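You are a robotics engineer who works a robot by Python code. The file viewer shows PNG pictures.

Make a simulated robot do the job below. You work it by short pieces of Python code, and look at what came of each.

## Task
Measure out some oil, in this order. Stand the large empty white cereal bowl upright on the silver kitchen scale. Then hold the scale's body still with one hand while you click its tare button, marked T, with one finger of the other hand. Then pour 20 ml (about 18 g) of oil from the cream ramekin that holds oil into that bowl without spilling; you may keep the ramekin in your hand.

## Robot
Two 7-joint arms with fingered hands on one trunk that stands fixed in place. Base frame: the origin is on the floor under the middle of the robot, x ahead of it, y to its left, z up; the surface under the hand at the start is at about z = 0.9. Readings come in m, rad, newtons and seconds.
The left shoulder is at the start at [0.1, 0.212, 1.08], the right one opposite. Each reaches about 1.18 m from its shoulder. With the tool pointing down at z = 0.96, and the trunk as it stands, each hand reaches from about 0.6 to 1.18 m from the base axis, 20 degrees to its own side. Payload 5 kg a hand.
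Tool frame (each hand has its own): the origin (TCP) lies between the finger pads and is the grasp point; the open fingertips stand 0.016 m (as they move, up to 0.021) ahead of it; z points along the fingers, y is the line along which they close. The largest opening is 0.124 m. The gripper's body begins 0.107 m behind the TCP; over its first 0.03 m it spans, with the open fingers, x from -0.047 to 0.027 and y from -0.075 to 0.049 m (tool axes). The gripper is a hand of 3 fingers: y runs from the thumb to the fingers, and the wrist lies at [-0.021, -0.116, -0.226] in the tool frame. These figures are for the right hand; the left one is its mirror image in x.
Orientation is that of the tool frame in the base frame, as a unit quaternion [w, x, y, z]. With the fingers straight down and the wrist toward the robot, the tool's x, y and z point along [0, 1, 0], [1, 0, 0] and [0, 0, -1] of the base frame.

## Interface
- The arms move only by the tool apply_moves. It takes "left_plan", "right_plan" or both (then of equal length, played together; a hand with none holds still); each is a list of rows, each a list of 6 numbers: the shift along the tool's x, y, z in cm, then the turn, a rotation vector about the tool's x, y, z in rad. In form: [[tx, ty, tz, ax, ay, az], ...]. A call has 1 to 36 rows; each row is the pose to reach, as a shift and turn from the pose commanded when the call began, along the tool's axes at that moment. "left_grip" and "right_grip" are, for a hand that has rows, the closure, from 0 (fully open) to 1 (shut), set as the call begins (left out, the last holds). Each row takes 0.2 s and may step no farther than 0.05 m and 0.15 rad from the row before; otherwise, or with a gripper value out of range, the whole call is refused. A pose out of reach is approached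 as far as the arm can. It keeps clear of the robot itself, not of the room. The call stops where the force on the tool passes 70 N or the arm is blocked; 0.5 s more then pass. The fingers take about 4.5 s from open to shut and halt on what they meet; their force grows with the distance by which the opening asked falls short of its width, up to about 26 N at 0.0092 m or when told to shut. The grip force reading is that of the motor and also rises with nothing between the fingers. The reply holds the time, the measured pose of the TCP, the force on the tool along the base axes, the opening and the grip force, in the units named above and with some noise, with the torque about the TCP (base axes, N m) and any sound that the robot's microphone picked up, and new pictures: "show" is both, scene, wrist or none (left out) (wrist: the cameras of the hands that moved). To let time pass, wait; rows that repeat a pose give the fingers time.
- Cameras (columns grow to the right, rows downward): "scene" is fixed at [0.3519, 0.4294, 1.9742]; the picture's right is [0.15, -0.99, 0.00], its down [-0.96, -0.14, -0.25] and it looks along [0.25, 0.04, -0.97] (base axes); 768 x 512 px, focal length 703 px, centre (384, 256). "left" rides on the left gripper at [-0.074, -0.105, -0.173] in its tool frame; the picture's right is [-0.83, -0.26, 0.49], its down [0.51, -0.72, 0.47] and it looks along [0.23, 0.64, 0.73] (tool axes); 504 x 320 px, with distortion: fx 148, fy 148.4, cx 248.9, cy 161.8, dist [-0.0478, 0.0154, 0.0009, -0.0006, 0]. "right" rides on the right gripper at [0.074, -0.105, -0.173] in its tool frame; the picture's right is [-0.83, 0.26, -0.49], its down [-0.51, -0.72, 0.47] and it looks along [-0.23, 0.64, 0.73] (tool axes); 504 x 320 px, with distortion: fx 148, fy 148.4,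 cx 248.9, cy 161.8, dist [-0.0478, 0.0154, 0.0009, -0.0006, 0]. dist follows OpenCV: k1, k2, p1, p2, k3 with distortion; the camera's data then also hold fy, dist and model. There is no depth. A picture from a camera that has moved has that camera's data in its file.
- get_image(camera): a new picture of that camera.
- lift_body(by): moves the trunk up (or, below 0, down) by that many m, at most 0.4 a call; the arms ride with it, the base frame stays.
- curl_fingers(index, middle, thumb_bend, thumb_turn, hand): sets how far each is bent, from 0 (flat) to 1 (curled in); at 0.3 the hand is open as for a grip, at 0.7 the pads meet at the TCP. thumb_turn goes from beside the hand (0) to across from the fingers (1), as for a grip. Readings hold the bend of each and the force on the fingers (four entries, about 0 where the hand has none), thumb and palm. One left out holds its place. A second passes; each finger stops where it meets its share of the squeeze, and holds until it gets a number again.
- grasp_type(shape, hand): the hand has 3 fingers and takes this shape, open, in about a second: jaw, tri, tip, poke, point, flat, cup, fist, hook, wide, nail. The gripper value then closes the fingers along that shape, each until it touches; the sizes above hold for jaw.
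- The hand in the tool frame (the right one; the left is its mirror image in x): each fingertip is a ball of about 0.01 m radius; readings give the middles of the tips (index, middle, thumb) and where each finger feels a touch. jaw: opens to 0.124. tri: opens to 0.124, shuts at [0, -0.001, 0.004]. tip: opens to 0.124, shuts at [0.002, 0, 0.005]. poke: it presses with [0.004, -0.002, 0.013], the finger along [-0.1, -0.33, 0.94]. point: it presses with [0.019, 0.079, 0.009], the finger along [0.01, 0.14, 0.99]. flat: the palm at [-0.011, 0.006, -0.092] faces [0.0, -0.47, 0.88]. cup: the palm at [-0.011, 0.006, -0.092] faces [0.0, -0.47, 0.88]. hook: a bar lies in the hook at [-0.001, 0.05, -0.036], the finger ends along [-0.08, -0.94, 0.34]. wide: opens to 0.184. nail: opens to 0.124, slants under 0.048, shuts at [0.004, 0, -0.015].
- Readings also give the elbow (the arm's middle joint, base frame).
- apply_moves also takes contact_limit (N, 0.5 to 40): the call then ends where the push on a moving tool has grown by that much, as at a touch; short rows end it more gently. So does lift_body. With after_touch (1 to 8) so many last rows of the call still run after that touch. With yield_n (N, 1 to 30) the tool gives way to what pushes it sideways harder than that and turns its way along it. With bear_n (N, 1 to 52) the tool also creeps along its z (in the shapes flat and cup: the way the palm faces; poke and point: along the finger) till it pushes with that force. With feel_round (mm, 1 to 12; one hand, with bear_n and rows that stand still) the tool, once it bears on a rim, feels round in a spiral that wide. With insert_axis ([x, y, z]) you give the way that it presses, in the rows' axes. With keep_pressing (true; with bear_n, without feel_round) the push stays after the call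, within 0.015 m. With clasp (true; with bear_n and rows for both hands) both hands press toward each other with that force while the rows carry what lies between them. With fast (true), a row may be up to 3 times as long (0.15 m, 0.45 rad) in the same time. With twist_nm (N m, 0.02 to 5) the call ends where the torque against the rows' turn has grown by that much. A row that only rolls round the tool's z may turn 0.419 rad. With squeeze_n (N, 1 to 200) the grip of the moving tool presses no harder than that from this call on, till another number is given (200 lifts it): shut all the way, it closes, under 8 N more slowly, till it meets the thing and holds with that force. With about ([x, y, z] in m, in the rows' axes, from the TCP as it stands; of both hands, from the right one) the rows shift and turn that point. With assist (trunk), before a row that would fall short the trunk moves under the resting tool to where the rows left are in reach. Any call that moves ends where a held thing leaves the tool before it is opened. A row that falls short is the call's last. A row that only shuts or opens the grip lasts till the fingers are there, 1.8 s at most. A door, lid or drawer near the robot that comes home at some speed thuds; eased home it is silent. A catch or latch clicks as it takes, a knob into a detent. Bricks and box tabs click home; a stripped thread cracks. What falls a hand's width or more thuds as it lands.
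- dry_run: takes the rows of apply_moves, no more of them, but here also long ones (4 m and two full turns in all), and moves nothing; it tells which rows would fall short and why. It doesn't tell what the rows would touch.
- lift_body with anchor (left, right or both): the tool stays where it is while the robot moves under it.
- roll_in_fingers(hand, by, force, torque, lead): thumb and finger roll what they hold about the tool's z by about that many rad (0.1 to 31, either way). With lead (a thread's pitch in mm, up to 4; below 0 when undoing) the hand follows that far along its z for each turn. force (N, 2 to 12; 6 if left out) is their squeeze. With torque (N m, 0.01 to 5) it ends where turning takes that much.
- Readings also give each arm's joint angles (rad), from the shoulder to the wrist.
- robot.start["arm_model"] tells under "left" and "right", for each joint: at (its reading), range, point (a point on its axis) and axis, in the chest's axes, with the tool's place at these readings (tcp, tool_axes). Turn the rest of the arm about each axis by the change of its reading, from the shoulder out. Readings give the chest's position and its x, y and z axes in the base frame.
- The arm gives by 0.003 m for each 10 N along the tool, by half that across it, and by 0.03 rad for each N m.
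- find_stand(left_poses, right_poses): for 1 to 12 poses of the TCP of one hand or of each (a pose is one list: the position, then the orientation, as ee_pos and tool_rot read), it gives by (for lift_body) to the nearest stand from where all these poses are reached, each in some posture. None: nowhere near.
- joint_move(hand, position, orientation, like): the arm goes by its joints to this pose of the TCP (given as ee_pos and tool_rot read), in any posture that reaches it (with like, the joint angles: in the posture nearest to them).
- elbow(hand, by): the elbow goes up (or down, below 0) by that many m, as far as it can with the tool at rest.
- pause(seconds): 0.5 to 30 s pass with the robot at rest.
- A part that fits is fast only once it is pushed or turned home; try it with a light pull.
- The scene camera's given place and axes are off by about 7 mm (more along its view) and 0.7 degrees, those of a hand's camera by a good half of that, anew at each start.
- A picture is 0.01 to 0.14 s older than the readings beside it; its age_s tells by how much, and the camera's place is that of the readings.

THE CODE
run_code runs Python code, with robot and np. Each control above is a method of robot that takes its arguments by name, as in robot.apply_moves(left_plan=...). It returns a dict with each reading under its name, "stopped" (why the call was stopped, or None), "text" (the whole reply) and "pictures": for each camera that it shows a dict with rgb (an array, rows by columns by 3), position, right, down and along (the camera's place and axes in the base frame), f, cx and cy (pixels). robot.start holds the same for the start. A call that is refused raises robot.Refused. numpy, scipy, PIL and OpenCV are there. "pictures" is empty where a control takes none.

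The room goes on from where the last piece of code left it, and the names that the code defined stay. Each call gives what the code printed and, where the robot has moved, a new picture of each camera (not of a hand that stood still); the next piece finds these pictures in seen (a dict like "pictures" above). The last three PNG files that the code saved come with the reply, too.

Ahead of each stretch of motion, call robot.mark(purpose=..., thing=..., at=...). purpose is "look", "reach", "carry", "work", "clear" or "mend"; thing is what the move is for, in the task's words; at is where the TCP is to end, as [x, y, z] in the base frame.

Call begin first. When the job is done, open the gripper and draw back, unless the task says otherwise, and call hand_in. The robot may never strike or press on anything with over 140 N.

Request:
begin()

```text
The code runs in /workdir/runs/start0.
t: 0.0
left_ee_pos: [0.4082, 0.5612, 1.2287]
left_tool_rot: [0.0, 0.707, 0.707, 0.0]
left_force: [0.2, -0.1, -0.6]
left_ft_torque: [0.01, -0.03, 0.02]
left_gripper_width: 0.124
left_grasp_force: 0.0
left_shape: jaw
left_bend: [0.3, 0.3, 0.3, 0.97]
left_finger forces: [0.0, 0.1, 0.0, 0.0, 0.0, 0.0]
left_fingertips: [[-0.0093, 0.0707, 0.0038], [0.0154, 0.0704, 0.0051], [0.0002, -0.0712, 0.0011]]
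left_joint angles: [0.288, 1.478, 1.456, 1.993, 1.721, -2.011, 0.365]
left_elbow: [0.1015, 0.6917, 1.0716]
right_ee_pos: [0.6273, 0.1257, 1.1883]
right_tool_rot: [-0.001, 0.707, 0.707, 0.0]
right_force: [-0.8, -0.4, -0.3]
right_ft_torque: [0.01, 0.02, 0.02]
right_gripper_width: 0.1237
right_grasp_force: 0.1
right_shape: jaw
right_bend: [0.3, 0.3, 0.3, 0.97]
right_finger forces: [0.1, 0.0, 0.0, 0.0, 0.1, 0.0]
right_fingertips: [[0.0089, 0.0709, 0.0048], [-0.0163, 0.0718, 0.0053], [0.0012, -0.0724, 0.0024]]
right_joint angles: [2.473, 0.236, -1.101, 1.834, 1.281, -2.011, 1.445]
right_elbow: [0.5494, -0.2925, 1.2181]
trunk travel left (down, up): [-0.269, 0.294]
chest position: [0.0848, -0.0004, 1.0919]
chest axes: [[0.8044, 0.0003, -0.5941], [-0.0004, 1.0, 0.0], [0.5941, 0.0002, 0.8044]]
at 0 s; pictures: scene, right, left
```

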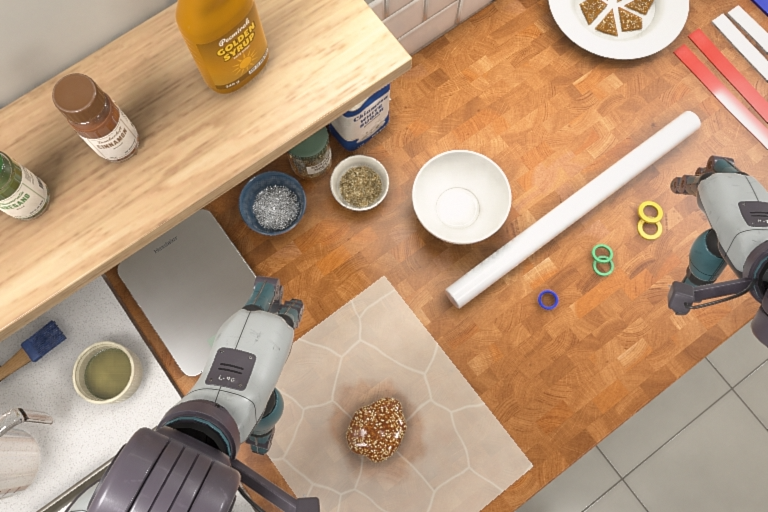

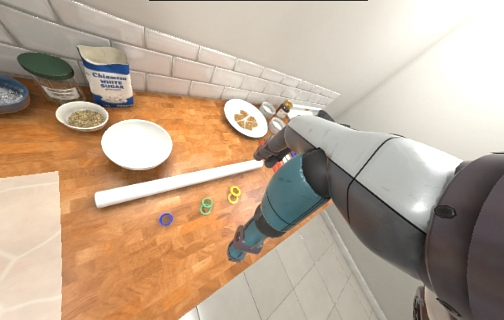

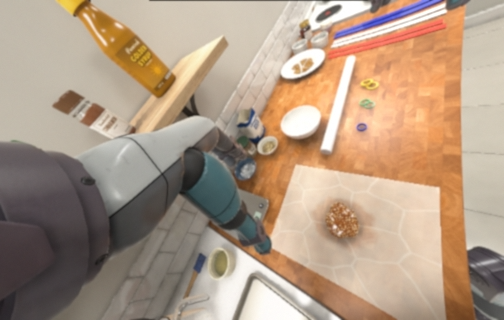

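```python
import numpy as np, json
from PIL import Image
s=robot.start
print(s.keys())
for k,v in s['pictures'].items():
    print(k,{a:(b if a!='rgb' else b.shape) for a,b in v.items()})
print(json.dumps(s['arm_model'],default=lambda o:np.array(o).tolist()))
for k,v in s['pictures'].items():
    im=Image.fromarray(v['rgb']); sc=2 if k=='scene' else 3
    im.resize((im.width*sc,im.height*sc),Image.LANCZOS).save(f'{k}0.png')
```

```text
dict_keys(['stopped', 'text', 't', 'left_ee_pos', 'left_tool_rot', 'left_force', 'left_ft_torque', 'left_gripper_width', 'left_grasp_force', 'left_shape', 'left_bend', 'left_finger forces', 'left_fingertips', 'left_joint angles', 'left_elbow', 'right_ee_pos', 'right_tool_rot', 'right_force', 'right_ft_torque', 'right_gripper_width', 'right_grasp_force', 'right_shape', 'right_bend', 'right_finger forces', 'right_fingertips', 'right_joint angles', 'right_elbow', 'trunk travel left (down, up)', 'chest position', 'chest axes', 'pictures', 'arm_model'])
scene {'position': array([0.3519, 0.4294, 1.9742]), 'right': array([ 0.1496, -0.9887,  0.    ]), 'down': array([-0.9568, -0.1448, -0.2522]), 'along': array([ 0.2493,  0.0377, -0.9677]), 'f': 703.4, 'cx': 384.0, 'cy': 256.0, 'age_s': 0.079, 'rgb': (512, 768, 3)}
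right {'position': array([0.5241, 0.199 , 1.3611]), 'right': array([ 0.2607, -0.8296,  0.4938]), 'down': array([-0.7208, -0.5074, -0.472 ]), 'along': array([ 0.6422, -0.2329, -0.7303]), 'f': 148.0, 'cx': 248.9, 'cy': 161.8, 'fy': 148.4, 'dist': array([-0.0478,  0.0154,  0.0009, -0.0006,  0.    ]), 'model': 'radial', 'age_s': 0.031, 'rgb': (320, 504, 3)}
left {'position': array([0.3015, 0.4884, 1.4036]), 'right': array([-0.2625, -0.8302, -0.4917]), 'down': array([-0.7211,  0.5074, -0.4717]), 'along': array([ 0.6411,  0.2307, -0.7319]), 'f': 148.0, 'cx': 248.9, 'cy': 161.8, 'fy': 148.4, 'dist': array([-0.0478,  0.0154,  0.0009, -0.0006,  0.    ]), 'model': 'radial', 'age_s': 0.016, 'rgb': (320, 504, 3)}
{"left": {"at": [0.28746, 1.47742, 1.4563, 1.99264, 1.72072, -2.0101, 0.36495], "range": [[-1.15192, 2.96706], [-0.40143, 2.56563], [-2.56563, 2.56563], [0.03491, 2.51327], [-2.86234, 2.86234], [-2.00713, 2.00713], [-3.00197, 3.00197]], "point": [[0.02, 0.1279, 0.0], [0.02, 0.2117, 0.0], [0.0238, 0.3546, -0.0128], [0.0265, 0.6914, -0.0075], [0.0013, 0.6797, 0.1356], [-0.0488, 0.5826, 0.4153], [0.0039, 0.5826, 0.3997]], "axis": [[0.0, -1.0, 0.0], [0.9589, 0.0, 0.2836], [-0.0264, -0.9956, 0.0894], [0.9849, -0.0106, 0.1727], [0.1668, 0.3232, -0.9315], [-0.1017, -0.9341, -0.3423], [-0.9586, 0.0, 0.2849]], "slides": [false, false, false, false, false, false, false], "tcp": [0.1783, 0.5613, 0.3027], "tool_axes": [[0.0, 1.0, 0.0002], [0.8044, -0.0001, 0.5941], [0.5941, 0.0001, -0.8044]]}, "right": {"at": [2.47261, 0.23475, -1.10113, 1.83452, 1.28072, -2.00992, 1.44583], "range": [[-1.15192, 2.96706], [-0.40143, 2.56563], [-2.56563, 2.56563], [0.03491, 2.51327], [-2.86234, 2.86234], [-2.00713, 2.00713], [-3.00197, 3.00197]], "point": [[0.02, -0.128, 0.0], [0.02, -0.2117, 0.0], [0.1066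, -0.2451, 0.1095], [0.3004, -0.2919, 0.3809], [0.2661, -0.1649, 0.4439], [0.1533, 0.1047, 0.5127], [0.206, 0.1047, 0.497]], "axis": [[0.0, -1.0, 0.0], [0.7845, 0.0, -0.6202], [0.6032, -0.2326, 0.7629], [-0.7648, -0.4401, 0.4705], [-0.3758, 0.8979, 0.2291], [0.2827, -0.1244, 0.9511], [0.9586, 0.0003, -0.2849]], "slides": [false, false, false, false, false, false, false], "tcp": [0.3804, 0.1261, 0.4001], "tool_axes": [[-0.0004, 1.0, -0.0002], [0.8044, 0.0004, 0.5941], [0.5941, 0.0001, -0.8044]]}}
at 0 s; pictures: scene0.png, right0.png, left0.png
```

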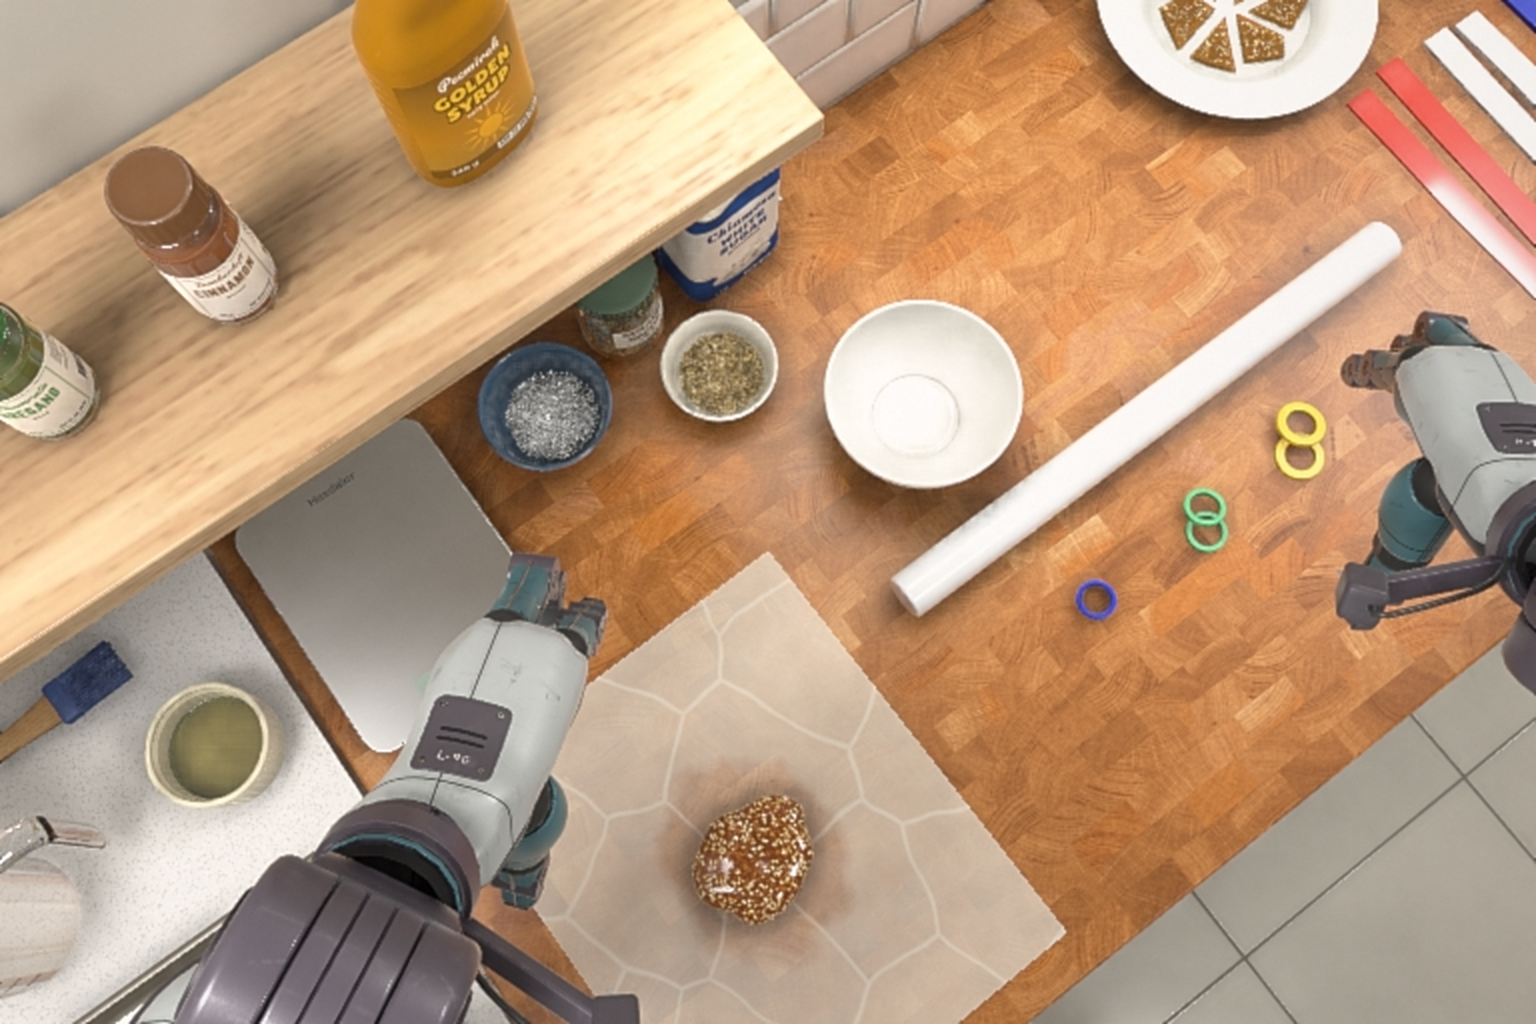

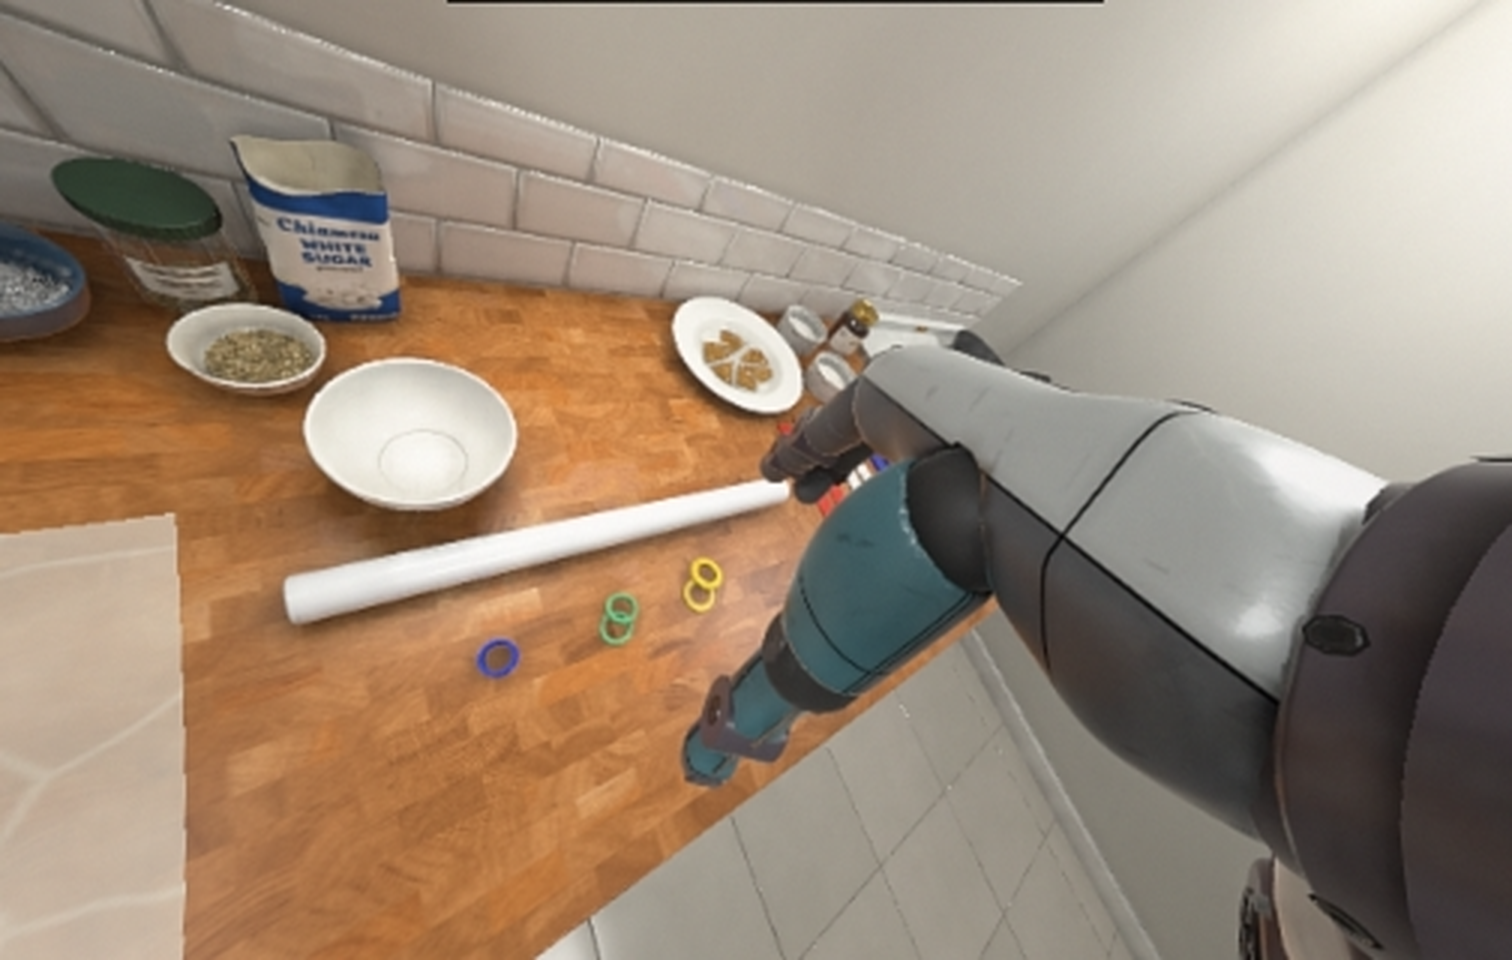

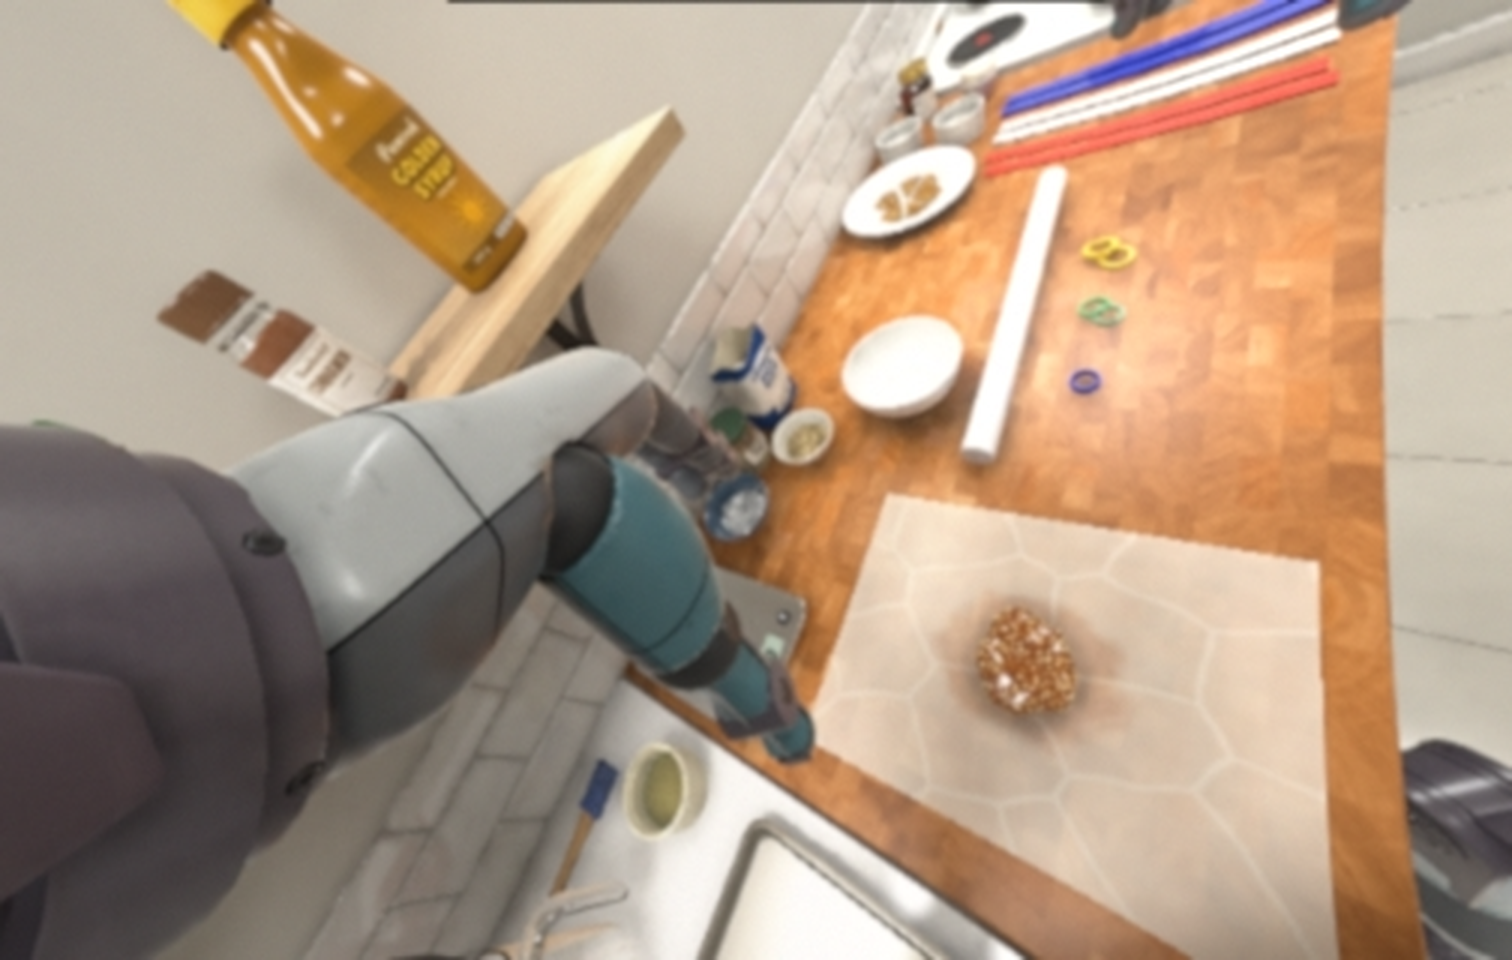

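```python
import cv2
from scipy.spatial.transform import Rotation as Rot, Slerp
from scipy.optimize import least_squares
np.set_printoptions(precision=4,suppress=True,linewidth=160)
def camR(c): return np.stack([c['right'],c['down'],c['along']],1)
def Kd(c):
    K=np.array([[c['f'],0,c['cx']],[0,c.get('fy',c['f']),c['cy']],[0,0,1.]])
    return K,np.array(c.get('dist',np.zeros(5)),float)
def ray(c,u,v):
    K,d=Kd(c)
    p=cv2.undistortPointsIter(np.array([[[u,v]]],float),K,d,None,None,(cv2.TERM_CRITERIA_COUNT|cv2.TERM_CRITERIA_EPS,100,1e-9))[0,0]
    r=camR(c)@np.array([p[0],p[1],1]); return r/np.linalg.norm(r)
def onz(c,u,v,z):
    r=ray(c,u,v); return c['position']+r*(z-c['position'][2])/r[2]
def proj(c,P):
    P=np.atleast_2d(np.array(P,float)); Q=(P-c['position'])@camR(c)
    K,d=Kd(c)
    return cv2.projectPoints(Q,np.zeros(3),np.zeros(3),K,d)[0][:,0]
def tri(obs):
    A=np.zeros((3,3));b=np.zeros(3)
    for c,u,v in obs:
        r=ray(c,u,v);M=np.eye(3)-np.outer(r,r);A+=M;b+=M@c['position']
    p=np.linalg.solve(A,b)
    return p,[np.round(proj(c,p)[0]-[u,v],1) for c,u,v in obs]
def crop(c,box,sc,name):
    im=Image.fromarray(c['rgb'] if isinstance(c,dict) else c).crop(box)
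    im.resize((im.width*sc,im.height*sc),Image.BICUBIC).save(name)
S0,R0,L0=[s['pictures'][k] for k in('scene','right','left')]
def S(u,v):return (S0,(u+.5)/2-.5,(v+.5)/2-.5)
def R_(u,v):return (R0,(u+.5)/3-.5,(v+.5)/3-.5)
def L_(u,v):return (L0,(u+.5)/3-.5,(v+.5)/3-.5)
print('blue ring',tri([S(1096,599),R_(498,657),L_(1085,381)]))
print('mat corner',tri([S(768,552),R_(175,514),L_(888,493)]))
print('mat corner2',tri([S(1065,932),L_(1319,562)]))
print('green',tri([S(1205,506),R_(621,607)]))
print('yellow',tri([S(1301,423),R_(706,573)]))
print('bowl bottom',tri([S(915,414),R_(422,461)]))
print('shelf corner top',tri([S(823,117),L_(668,105)]))
print('shelf corner bot',tri([S(823,135),L_(686,130)]))
print('oil',tri([S(216,746),L_(662,790)]))
print('ramekin rim',tri([S(211,745),L_(657,790)]))
print('brush',tri([S(88,682),L_(599,788)]))
print('lump',tri([S(754,858),L_(1026,660)]))
for n,(u,v) in dict(sc1=(410,412),sc2=(230,530),sc3=(378,760),edge1=(1010,1024),edge2=(1500,640),wall1=(823,112),wall2=(992,0),gap1=(207,550),gap2=(362,795)).items():
    print(n,onz(*S(u,v),0.9),onz(*S(u,v),0.92))
crop(S0,(60,180,330,430),5,'a.png')
crop(L0,(190,160,310,290),9,'b.png')
```

```text
blue ring (array([0.6025, 0.2152, 0.9058]), [array([-2.6, -4. ]), array([-0.3,  0.9]), array([ 1.9, -0.1])])
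mat corner (array([0.6011, 0.4699, 0.9072]), [array([-1.5, -3.9]), array([-2.1,  0.6]), array([1.5, 0.1])])
mat corner2 (array([0.3531, 0.2087, 0.8875]), [array([-1.1, -4.3]), array([3.9, 1.6])])
green (array([0.6687, 0.1473, 0.9632]), [array([ 1. , -1.6]), array([-0.9,  0.8])])
yellow (array([0.738, 0.085, 0.972]), [array([-0.2,  0.1]), array([ 0.1, -0. ])])
bowl bottom (array([0.7195, 0.3682, 0.9279]), [array([ 0.5, -1.2]), array([-0.6,  0.5])])
shelf corner top (array([0.7282, 0.4629, 1.3311]), [array([-4.5, -1. ]), array([ 1.8, -1.3])])
shelf corner bot (array([0.7294, 0.4614, 1.3113]), [array([-3.5, -0.8]), array([ 1.4, -0.9])])
oil (array([0.3863, 0.83  , 0.9647]), [array([ 1.4, -1.7]), array([-0.2,  1.1])])
ramekin rim (array([0.3864, 0.8305, 0.9723]), [array([ 1.5, -1.8]), array([-0.3,  1.2])])
brush (array([0.42  , 0.9467, 0.9345]), [array([ 2. , -2.4]), array([-0.4,  1.4])])
lump (array([0.3678, 0.4464, 0.941 ]), [array([-2.9, -2.7]), array([2.5, 0.4])])
sc1 [0.6681 0.7687 0.9   ] [0.6622 0.7624 0.92  ]
sc2 [0.5512 0.8879 0.9   ] [0.5475 0.8793 0.92  ]
sc3 [0.3938 0.7337 0.9   ] [0.393 0.728 0.92 ]
edge1 [0.278  0.2421 0.9   ] [0.2794 0.2456 0.92  ]
edge2 [ 0.6126 -0.1015  0.9   ] [ 0.6077 -0.0916  0.92  ]
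wall1 [0.9844 0.4781 0.9   ] [0.9726 0.4772 0.92  ]
wall2 [1.1143 0.3477 0.9   ] [1.1001 0.3492 0.92  ]
gap1 [0.5328 0.9017 0.9   ] [0.5294 0.8929 0.92  ]
gap2 [0.3666 0.7399 0.9   ] [0.3663 0.7341 0.92  ]
at 0 s; pictures: a.png, b.png
```

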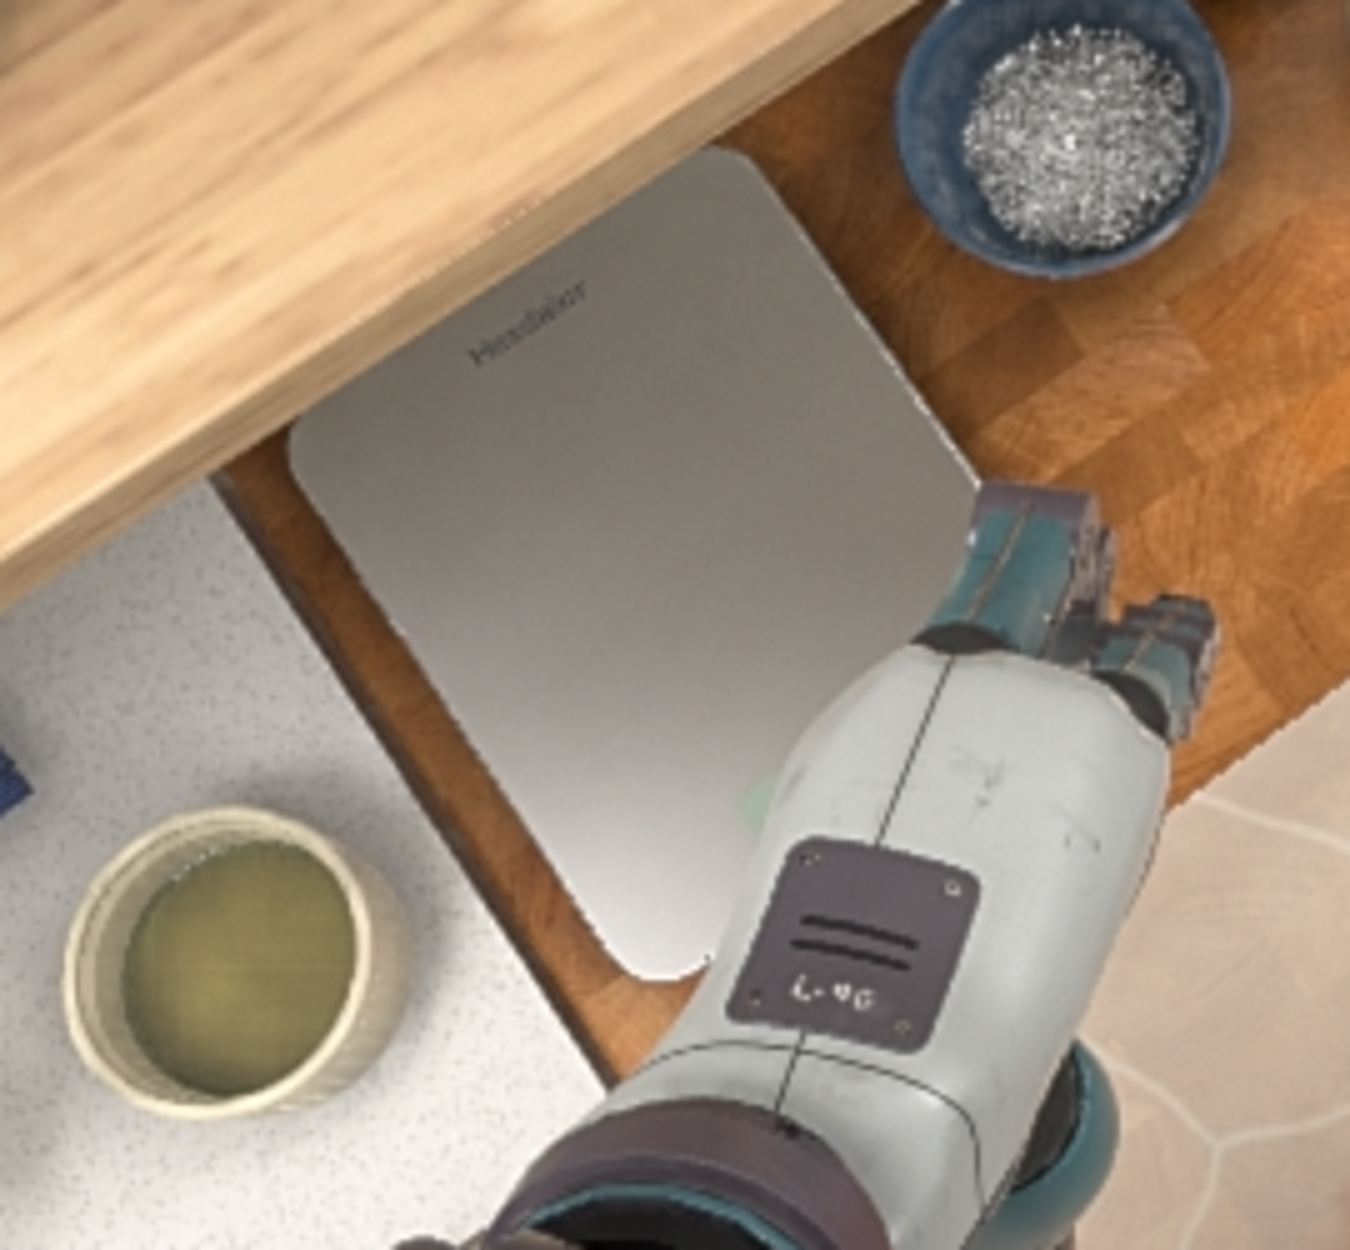

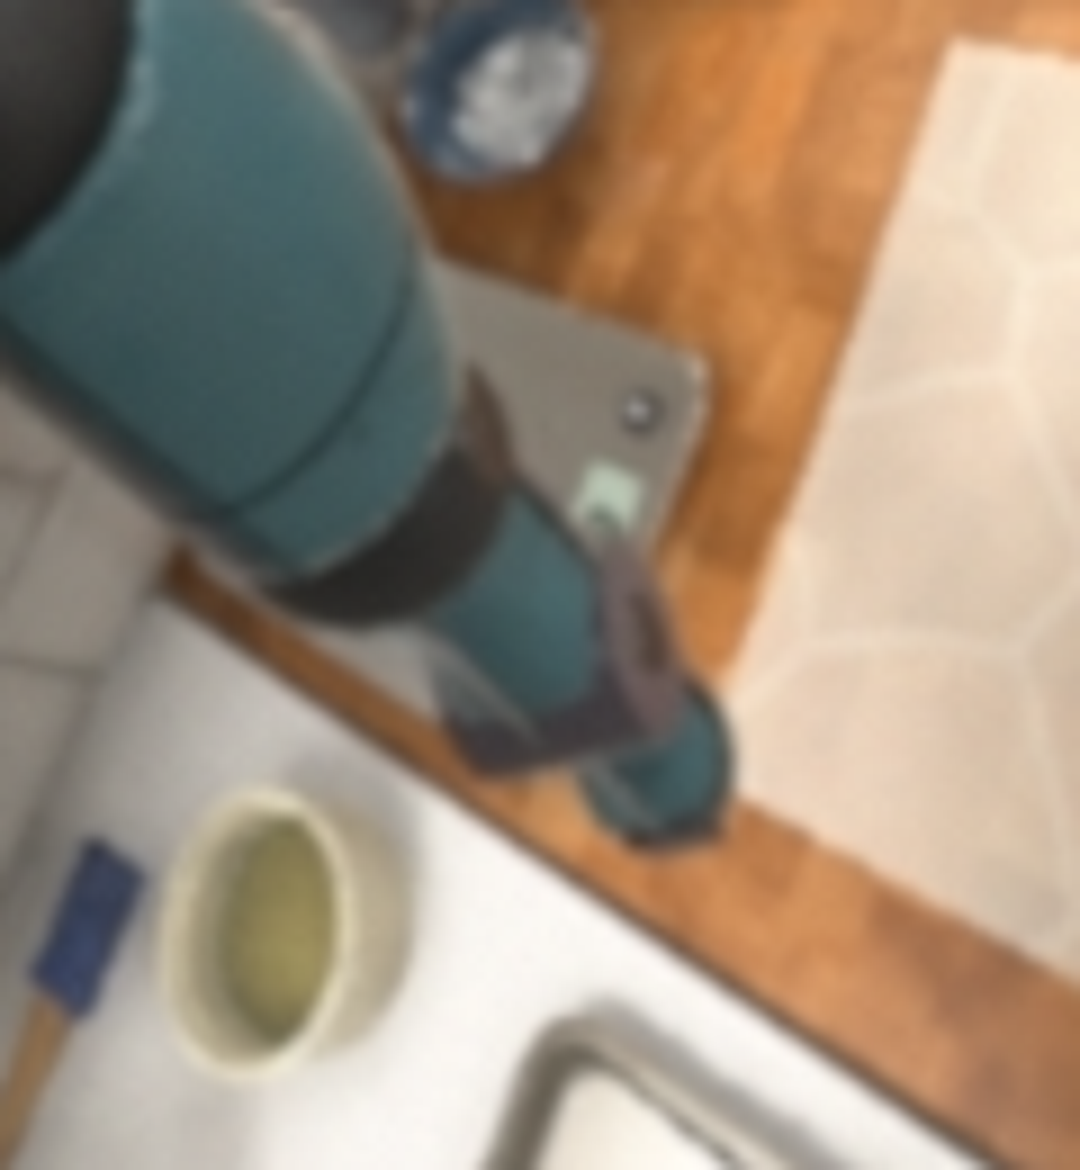

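```python
def avg(cam,n=6):
    ims=[robot.get_image(camera=cam)['pictures'][cam] for _ in range(n)]
    c=dict(ims[0]); c['rgb']=np.clip(np.mean([i['rgb'].astype(float) for i in ims],0)+.5,0,255).astype(np.uint8)
    for k in('position','right','down','along'): c[k]=np.mean([i[k] for i in ims],0)
    return c
import time
t0=time.time()
r=robot.get_image(camera='scene'); print(r.keys(), r['text'],time.time()-t0)
S0a,R0a,L0a=avg('scene',4),avg('right',4),avg('left',4)
print(R0a['position'],R0['position'],L0a['position'],L0['position'])
def ortho(c,z,x0=0.1,x1=1.15,y0=-0.1,y1=1.1,res=0.001):
    xs=np.arange(x1,x0,-res);ys=np.arange(y1,y0,-res)
    X,Y=np.meshgrid(xs,ys,indexing='ij')
    P=np.stack([X,Y,np.full_like(X,z)],-1).reshape(-1,3)
    uv=fproj(c,P).reshape(len(xs),len(ys),2).astype(np.float32)
    return cv2.remap(c['rgb'],uv[...,0],uv[...,1],cv2.INTER_CUBIC)
def fproj(c,P):
    Q=(np.atleast_2d(P)-c['position'])@camR(c);K,d=Kd(c)
    zz=np.maximum(Q[:,2],1e-3)
    x=Q[:,0]/zz;y=Q[:,1]/zz;r2=x*x+y*y
    f=1+d[0]*r2+d[1]*r2*r2
    xd=x*f+2*d[2]*x*y+d[3]*(r2+2*x*x);yd=y*f+d[2]*(r2+2*y*y)+2*d[3]*x*y
    return np.clip(np.stack([K[0,0]*xd+K[0,2],K[1,1]*yd+K[1,2]],1),-1e4,1e4)
def grid(im,x0=0.1,x1=1.15,y0=-0.1,y1=1.1,res=0.001,st=0.1):
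    im=im.copy()
    for x in np.arange(np.ceil(x0/st)*st,x1,st):
        r=int(round((x1-x)/res));cv2.line(im,(0,r),(im.shape[1],r),(0,255,255),1);cv2.putText(im,f'x{x:.2f}',(2,r-2),0,0.45,(255,0,0),1)
    for y in np.arange(np.ceil(y0/st)*st,y1,st):
        q=int(round((y1-y)/res));cv2.line(im,(q,0),(q,im.shape[0]),(0,255,255),1);cv2.putText(im,f'y{y:.2f}',(q+2,12),0,0.45,(255,0,0),1)
    return im
for n,c in(('a',S0a),('b',R0a),('c',L0a)): Image.fromarray(grid(ortho(c,0.9))).save(n+'.png')
```

```text
dict_keys(['stopped', 'text', 'taken', 'pictures']) taken 1.1957807540893555
[0.5241 0.199  1.3611] [0.5241 0.199  1.3611] [0.3015 0.4884 1.4036] [0.3015 0.4884 1.4036]
at 0 s; pictures: a.png, b.png, c.png
```

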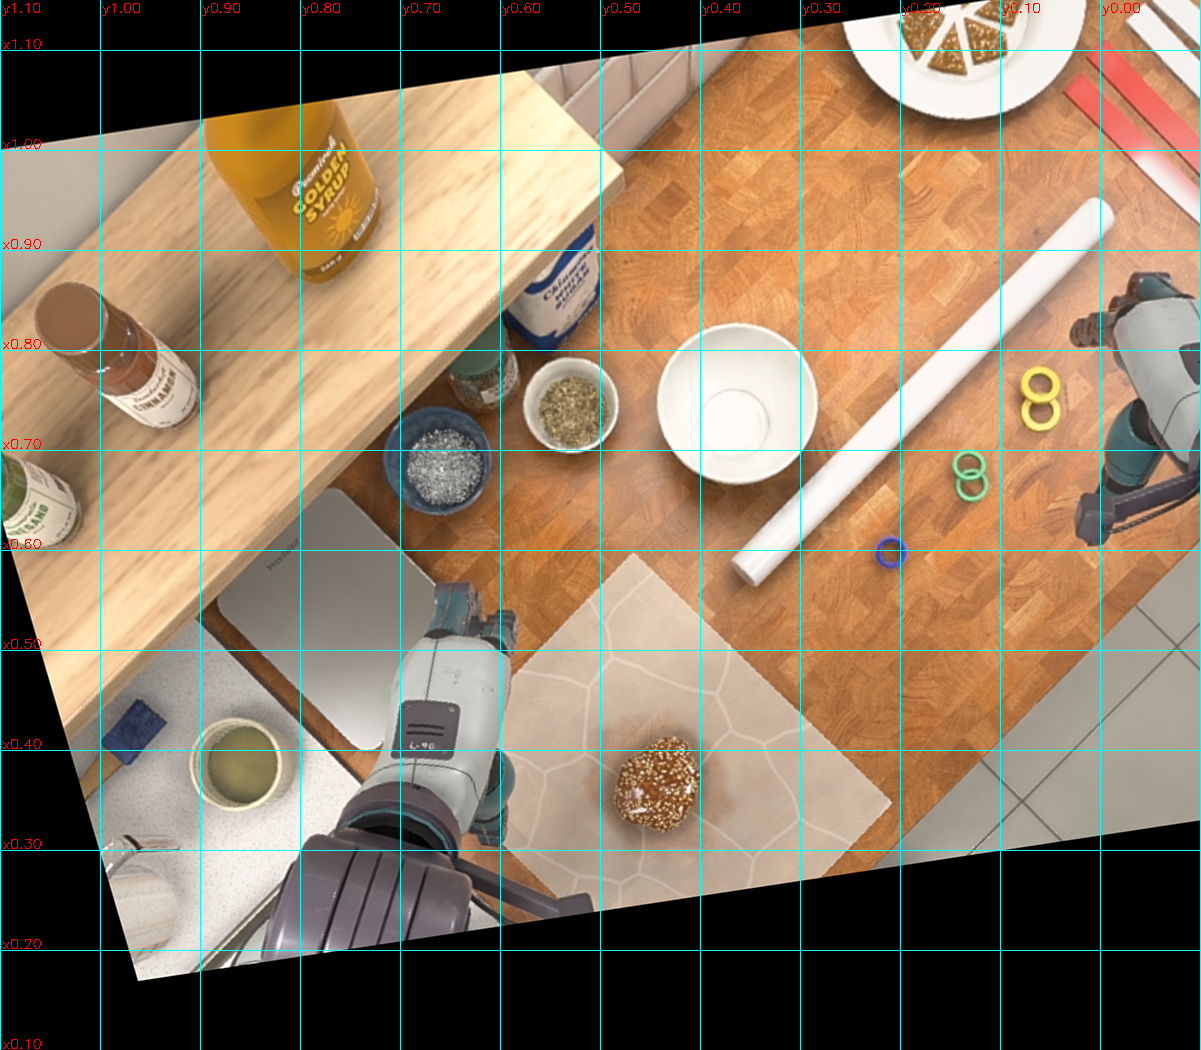

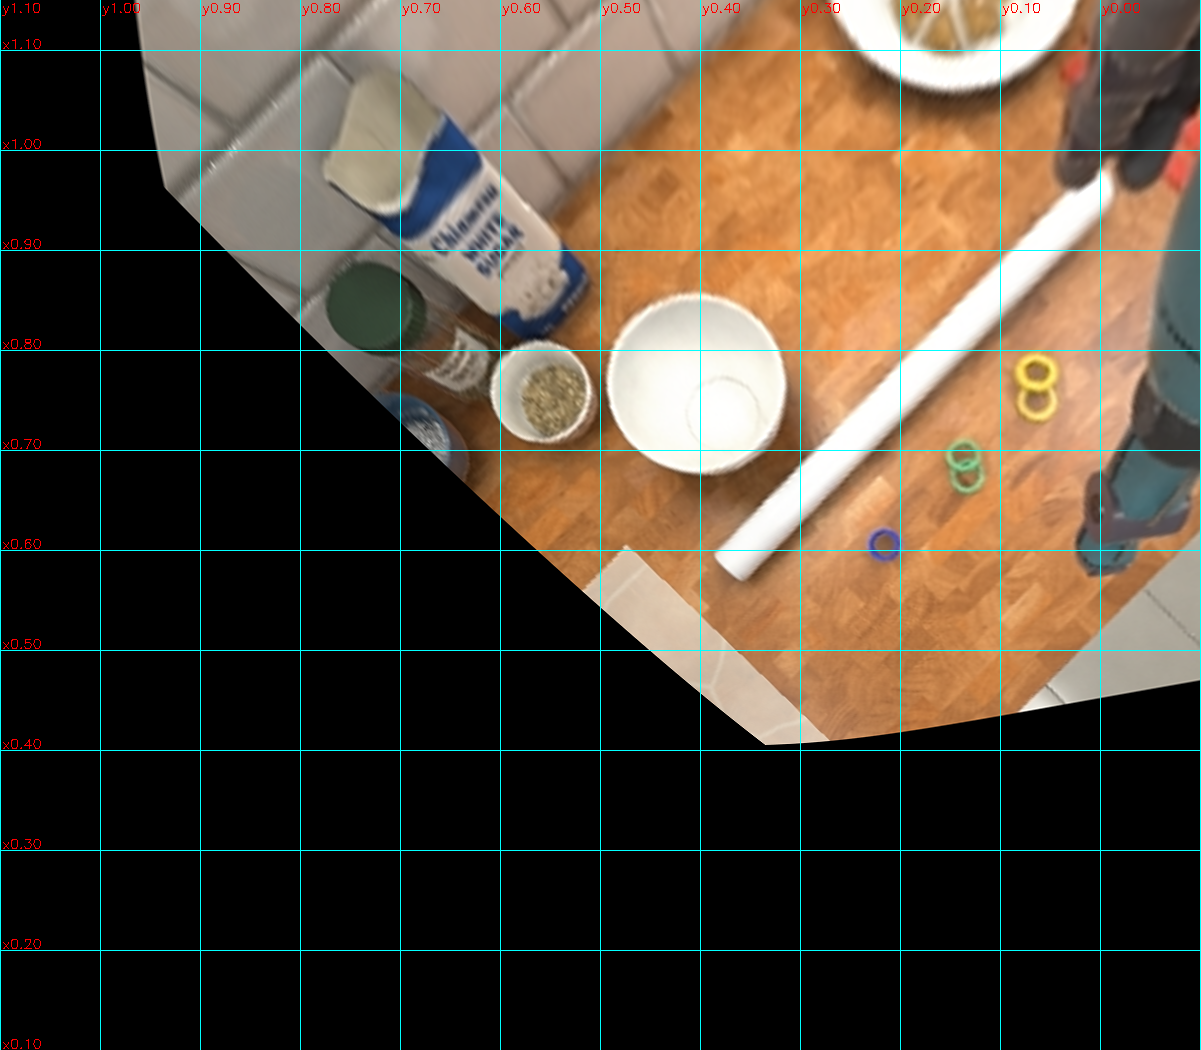

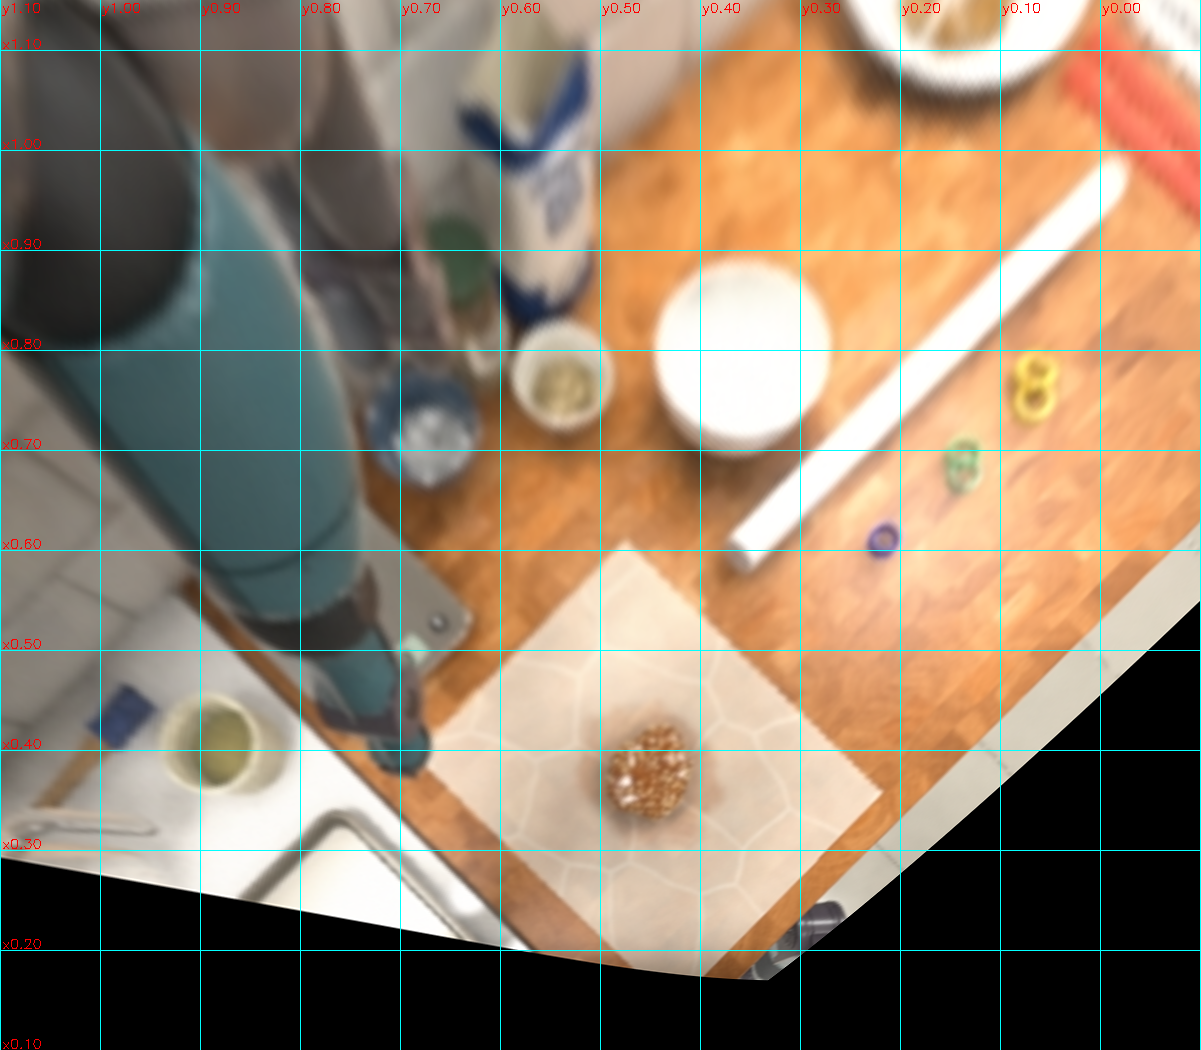

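```python
U=np.array([1,1,0])/2**.5; W=np.array([-1,1,0])/2**.5; Z=np.array([0,0,1.])
def uw(u,w,z): return u*U+w*W+z*Z
def touw(p): p=np.asarray(p); return np.stack([p@U,p@W,p@Z],-1)
def q2R(q): return Rot.from_quat([q[1],q[2],q[3],q[0]]).as_matrix()
def R2q(R): q=Rot.from_matrix(R).as_quat(); return [q[3],q[0],q[1],q[2]]
S0a['cam']='scene';R0a['cam']='right';L0a['cam']='left'
CAL={k:np.zeros(6) for k in('scene','left','right')}; ZT=0.9
def cal(c,C=None):
    x=(C or CAL)[c['cam']];R=camR(c);u_,_,vt=np.linalg.svd(R);R=u_@vt
    d=dict(c);d['position']=c['position']+R@x[:3];R=R@Rot.from_rotvec(x[3:]).as_matrix()
    d['right'],d['down'],d['along']=R.T;return d
def patch(c,p,h,res=0.001):
    im=ortho(c,p[2],p[0]-h-res/2,p[0]+h,p[1]-h-res/2,p[1]+h,res).astype(np.float32)
    im=np.log(im+20)
    return cv2.GaussianBlur(im,(0,0),2.0)-cv2.GaussianBlur(im,(0,0),9)
def match(c1,c2,pts,h=0.03,sr=0.016,thr=0.7):
    out=[];a,b=cal(c1),cal(c2)
    for p in pts:
        ok=True
        for c in(a,b):
            uv=fproj(c,p+np.array([[1,1,0],[1,-1,0],[-1,1,0],[-1,-1,0]])*h)
            if uv.min()<2 or uv[:,0].max()>c['rgb'].shape[1]-2 or uv[:,1].max()>c['rgb'].shape[0]-2: ok=False
        if not ok: continue
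        n=int(round(sr*1000))
        A=patch(a,p,h+sr)[n:-n,n:-n];B=patch(b,p,h+sr)
        m=cv2.matchTemplate(B,A,cv2.TM_CCOEFF_NORMED);i,j=np.unravel_index(m.argmax(),m.shape)
        if m[i,j]<thr or min(i,j)<1 or i>=m.shape[0]-1 or j>=m.shape[1]-1: continue
        g=np.array([m[i+1,j]-m[i-1,j],m[i,j+1]-m[i,j-1]])/2
        H=np.array([[m[i+1,j]+m[i-1,j]-2*m[i,j],(m[i+1,j+1]+m[i-1,j-1]-m[i+1,j-1]-m[i-1,j+1])/4],[0,m[i,j+1]+m[i,j-1]-2*m[i,j]]]);H[1,0]=H[0,1]
        ev=np.linalg.eigvalsh(-H)
        if ev[0]<0.2*ev[1]: continue
        d=np.array([i,j])-np.linalg.solve(H,g)-n
        p2=p-np.array([d[0],d[1],0])*0.001
        out.append((c1,fproj(a,p)[0],c2,fproj(b,p2)[0],m[i,j],p,p2-p))
    return out
PTS=[uw(u,w,0.9) for u in np.arange(0.42,1.02,0.035) for w in np.arange(-0.7,0.24,0.035)]
M=match(S0a,R0a,PTS)+match(S0a,L0a,PTS)+match(R0a,L0a,PTS)
print(len(M))
def nray(c,uv):
    K,d=Kd(c);p=cv2.undistortPointsIter(np.array([[uv]],float),K,d,None,None,(3,100,1e-9))[0,0];return np.array([p[0],p[1],1])
def BA(M,extra=None,zs=0.01,z0=0.9):
    global CAL,ZT
    groups={}
    for m in M: groups.setdefault((id(m[0]),id(m[2])),[m[0],m[2],[],[]]);g=groups[(id(m[0]),id(m[2]))];g[2].append(nray(m[0],m[1]));g[3].append(nray(m[2],m[3]))
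    def hit(c,N,z):
        r=np.array(N)@camR(c).T;return c['position']+r*((z-c['position'][2])/r[:,2])[:,None]
    sig=np.r_[[.005,.005,.008],[.008]*3,[.0025]*3,[.0045]*3,[.0025]*3,[.0045]*3,zs]
    def f(x,raw=False):
        C=dict(scene=x[:6],left=x[6:12],right=x[12:18]);z=z0+x[18]
        e=np.concatenate([(hit(cal(a,C),N1,z)-hit(cal(b,C),N2,z))[:,:2] for a,b,N1,N2 in groups.values()])
        if raw: return e
        n=np.linalg.norm(e,axis=1,keepdims=True)/0.001+1e-9
        e=e/0.001*np.sqrt(np.log1p(n**2))/n*0.7
        return np.r_[e.ravel(),x/sig,extra(C) if extra else []]
    r=least_squares(f,np.r_[CAL['scene'],CAL['left'],CAL['right'],ZT-z0],x_scale=sig)
    x=r.x;CAL=dict(scene=x[:6],left=x[6:12],right=x[12:18]);ZT=z0+x[18]
    e=np.linalg.norm(f(x,True),axis=1);print('med err',np.median(e),'inl',(e<0.002).sum(),len(e),CAL,ZT)
BA(M)
PTS=[np.r_[p[:2],ZT] for p in PTS]
M=match(S0a,R0a,PTS,sr=0.005,thr=.6)+match(S0a,L0a,PTS,sr=0.005,thr=.6)+match(R0a,L0a,PTS,sr=0.005,thr=.6)
BA(M)
```

```text
297
med err 0.000581617597743167 inl 268 297 {'scene': array([-0.0024, -0.    ,  0.0024,  0.0085, -0.0025,  0.0017]), 'left': array([ 0.0008, -0.0014, -0.0031, -0.0027,  0.0008, -0.0024]), 'right': array([-0.0022, -0.0004,  0.0023, -0.0029, -0.0015,  0.0054])} 0.9038947413785745
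med err 0.0004898734930976796 inl 306 355 {'scene': array([-0.0027,  0.0003,  0.0035,  0.0084, -0.0022,  0.0018]), 'left': array([ 0.0007, -0.0013, -0.0029, -0.0027,  0.0014, -0.0029]), 'right': array([-0.0019, -0.0004,  0.0022, -0.0033, -0.0033,  0.0061])} 0.9051498055410209
at 0 s; pictures: none, as the robot has not moved
```

```python
from scipy.ndimage import map_coordinates, gaussian_filter1d
def circ(x,th): return np.array(x[:3])+x[3]*(np.outer(np.cos(th),U)+np.outer(np.sin(th),W))
def edges(c,P,P2,sr=3,sign=0):
    uv=fproj(c,P);t=fproj(c,P2)-uv;t/=np.linalg.norm(t,axis=1,keepdims=True);n=np.stack([-t[:,1],t[:,0]],1)
    ss=np.arange(-sr-1,sr+1.01,0.1);pts=uv[:,None]+ss[None,:,None]*n[:,None]
    v=np.stack([map_coordinates(c['rgb'][...,k].astype(float),[pts[...,1],pts[...,0]],order=3) for k in range(3)],-1)
    g=gaussian_filter1d(v,4,axis=1,order=1)
    g=np.linalg.norm(g,axis=2) if sign==0 else sign*g.sum(2)
    g[:,np.abs(ss)>sr]=0
    k=g.argmax(1);return uv+ss[k][:,None]*n,n,g.max(1)*10
def fitcirc(views,x,srs=(4,2,1.5),fixz=None):
    x=np.array(x,float)
    for sr in srs:
        E=[(c,th)+edges(c,circ(x,th),circ(x,th+0.01),sr) for c,th in views]
        def f(x): return np.r_[np.concatenate([((fproj(c,circ(x,th))-e)*n).sum(1) for c,th,e,n,g in E]),[(x[2]-fixz)*1e3]*2000 if fixz else []]
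        r=least_squares(f,x,loss='soft_l1',f_scale=0.3,x_scale=0.001);x=r.x
    print('circle',x,'uw',touw(x[:3]),'med',np.median(np.abs(r.fun[r.fun!=0])));return x
def show(c,curves,box,sc,name=None):
    im=np.array(Image.fromarray(c['rgb']).crop(box).resize(((box[2]-box[0])*sc,(box[3]-box[1])*sc),Image.BICUBIC))
    for P in curves:
        for u,v in (fproj(c,P)+.5-box[:2])*sc-.5: cv2.circle(im,(int(round(u)),int(round(v))),1,(255,0,0),-1)
    if name: Image.fromarray(im).save(name)
    return im
def hcat(ims,name):
    h=max(i.shape[0] for i in ims);Image.fromarray(np.concatenate([np.pad(i,((0,h-i.shape[0]),(0,4),(0,0))) for i in ims],1)).save(name)
th=np.radians(np.arange(0,360,5.))
Sc,Rc,Lc=cal(S0a),cal(R0a),cal(L0a)
bowl=fitcirc([(Sc,th),(Rc,th),(Lc,np.radians(np.arange(-150,30,5.)))],[0.73,0.374,0.97,0.075])
ram=fitcirc([(Sc,th)],[0.39,0.835,0.975,0.043],srs=(3,1.5),fixz=0.975)
hcat([show(Sc,[circ(bowl,th)],(400,140,525,255),5),show(Rc,[circ(bowl,th)],(90,105,185,185),6),show(Lc,[circ(bowl,th)],(270,95,335,150),7)],'a.png')
hcat([show(Sc,[circ(ram,th)],(60,330,155,420),8),show(Lc,[circ(ram,th)],(198,240,245,290),15)],'b.png')
def SS(u,v):return (Sc,)+S(u,v)[1:]
def LL(u,v):return (Lc,)+L_(u,v)[1:]
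def RR(u,v):return (Rc,)+R_(u,v)[1:]
for n,o in dict(shelf=[SS(823,117),LL(668,105)],shelfb=[SS(823,135),LL(686,130)],oil=[SS(216,746),LL(662,790)],rim=[SS(211,745),LL(657,790)],brush=[SS(88,682),LL(599,788)],bb=[SS(915,414),RR(422,461)],jh1=[SS(103,838),LL(626,894)],jh2=[SS(42,828),LL(548,910)]).items():
    p,e=tri(o);print(n,p,touw(p),e)
```

```text
circle [0.7284 0.3736 0.9728 0.0749] uw [ 0.7792 -0.2508  0.9728] med 0.19941254709241463
circle [0.3929 0.8385 0.975  0.0416] uw [0.8707 0.3151 0.975 ] med 1.887379141862766e-12
shelf [0.7326 0.4647 1.3319] [ 0.8466 -0.1894  1.3319] [array([-1.8, -0.4]), array([ 0.7, -0.5])]
shelfb [0.734  0.4632 1.3118] [ 0.8466 -0.1915  1.3118] [array([-0.8, -0.2]), array([ 0.3, -0.2])]
oil [0.3927 0.8497 0.9348] [0.8785 0.3232 0.9348] [array([-0.4,  0.5]), array([ 0.1, -0.3])]
rim [0.3927 0.8499 0.9434] [0.8786 0.3233 0.9434] [array([-0.3,  0.4]), array([ 0. , -0.2])]
brush [0.427  0.9677 0.9091] [0.9862 0.3823 0.9091] [array([ 0. , -0.1]), array([-0.,  0.])]
bb [0.7286 0.3747 0.9156] [ 0.7801 -0.2502  0.9156] [array([-0.3,  0.8]), array([ 0.4, -0.3])]
jh1 [0.3158 0.915  0.9319] [0.8704 0.4237 0.9319] [array([-0.5,  1.1]), array([ 0. , -0.7])]
jh2 [0.3201 0.905  1.041 ] [0.8663 0.4135 1.041 ] [array([-0.4,  1. ]), array([ 0.1, -0.7])]
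at 0 s; pictures: a.png, b.png
```

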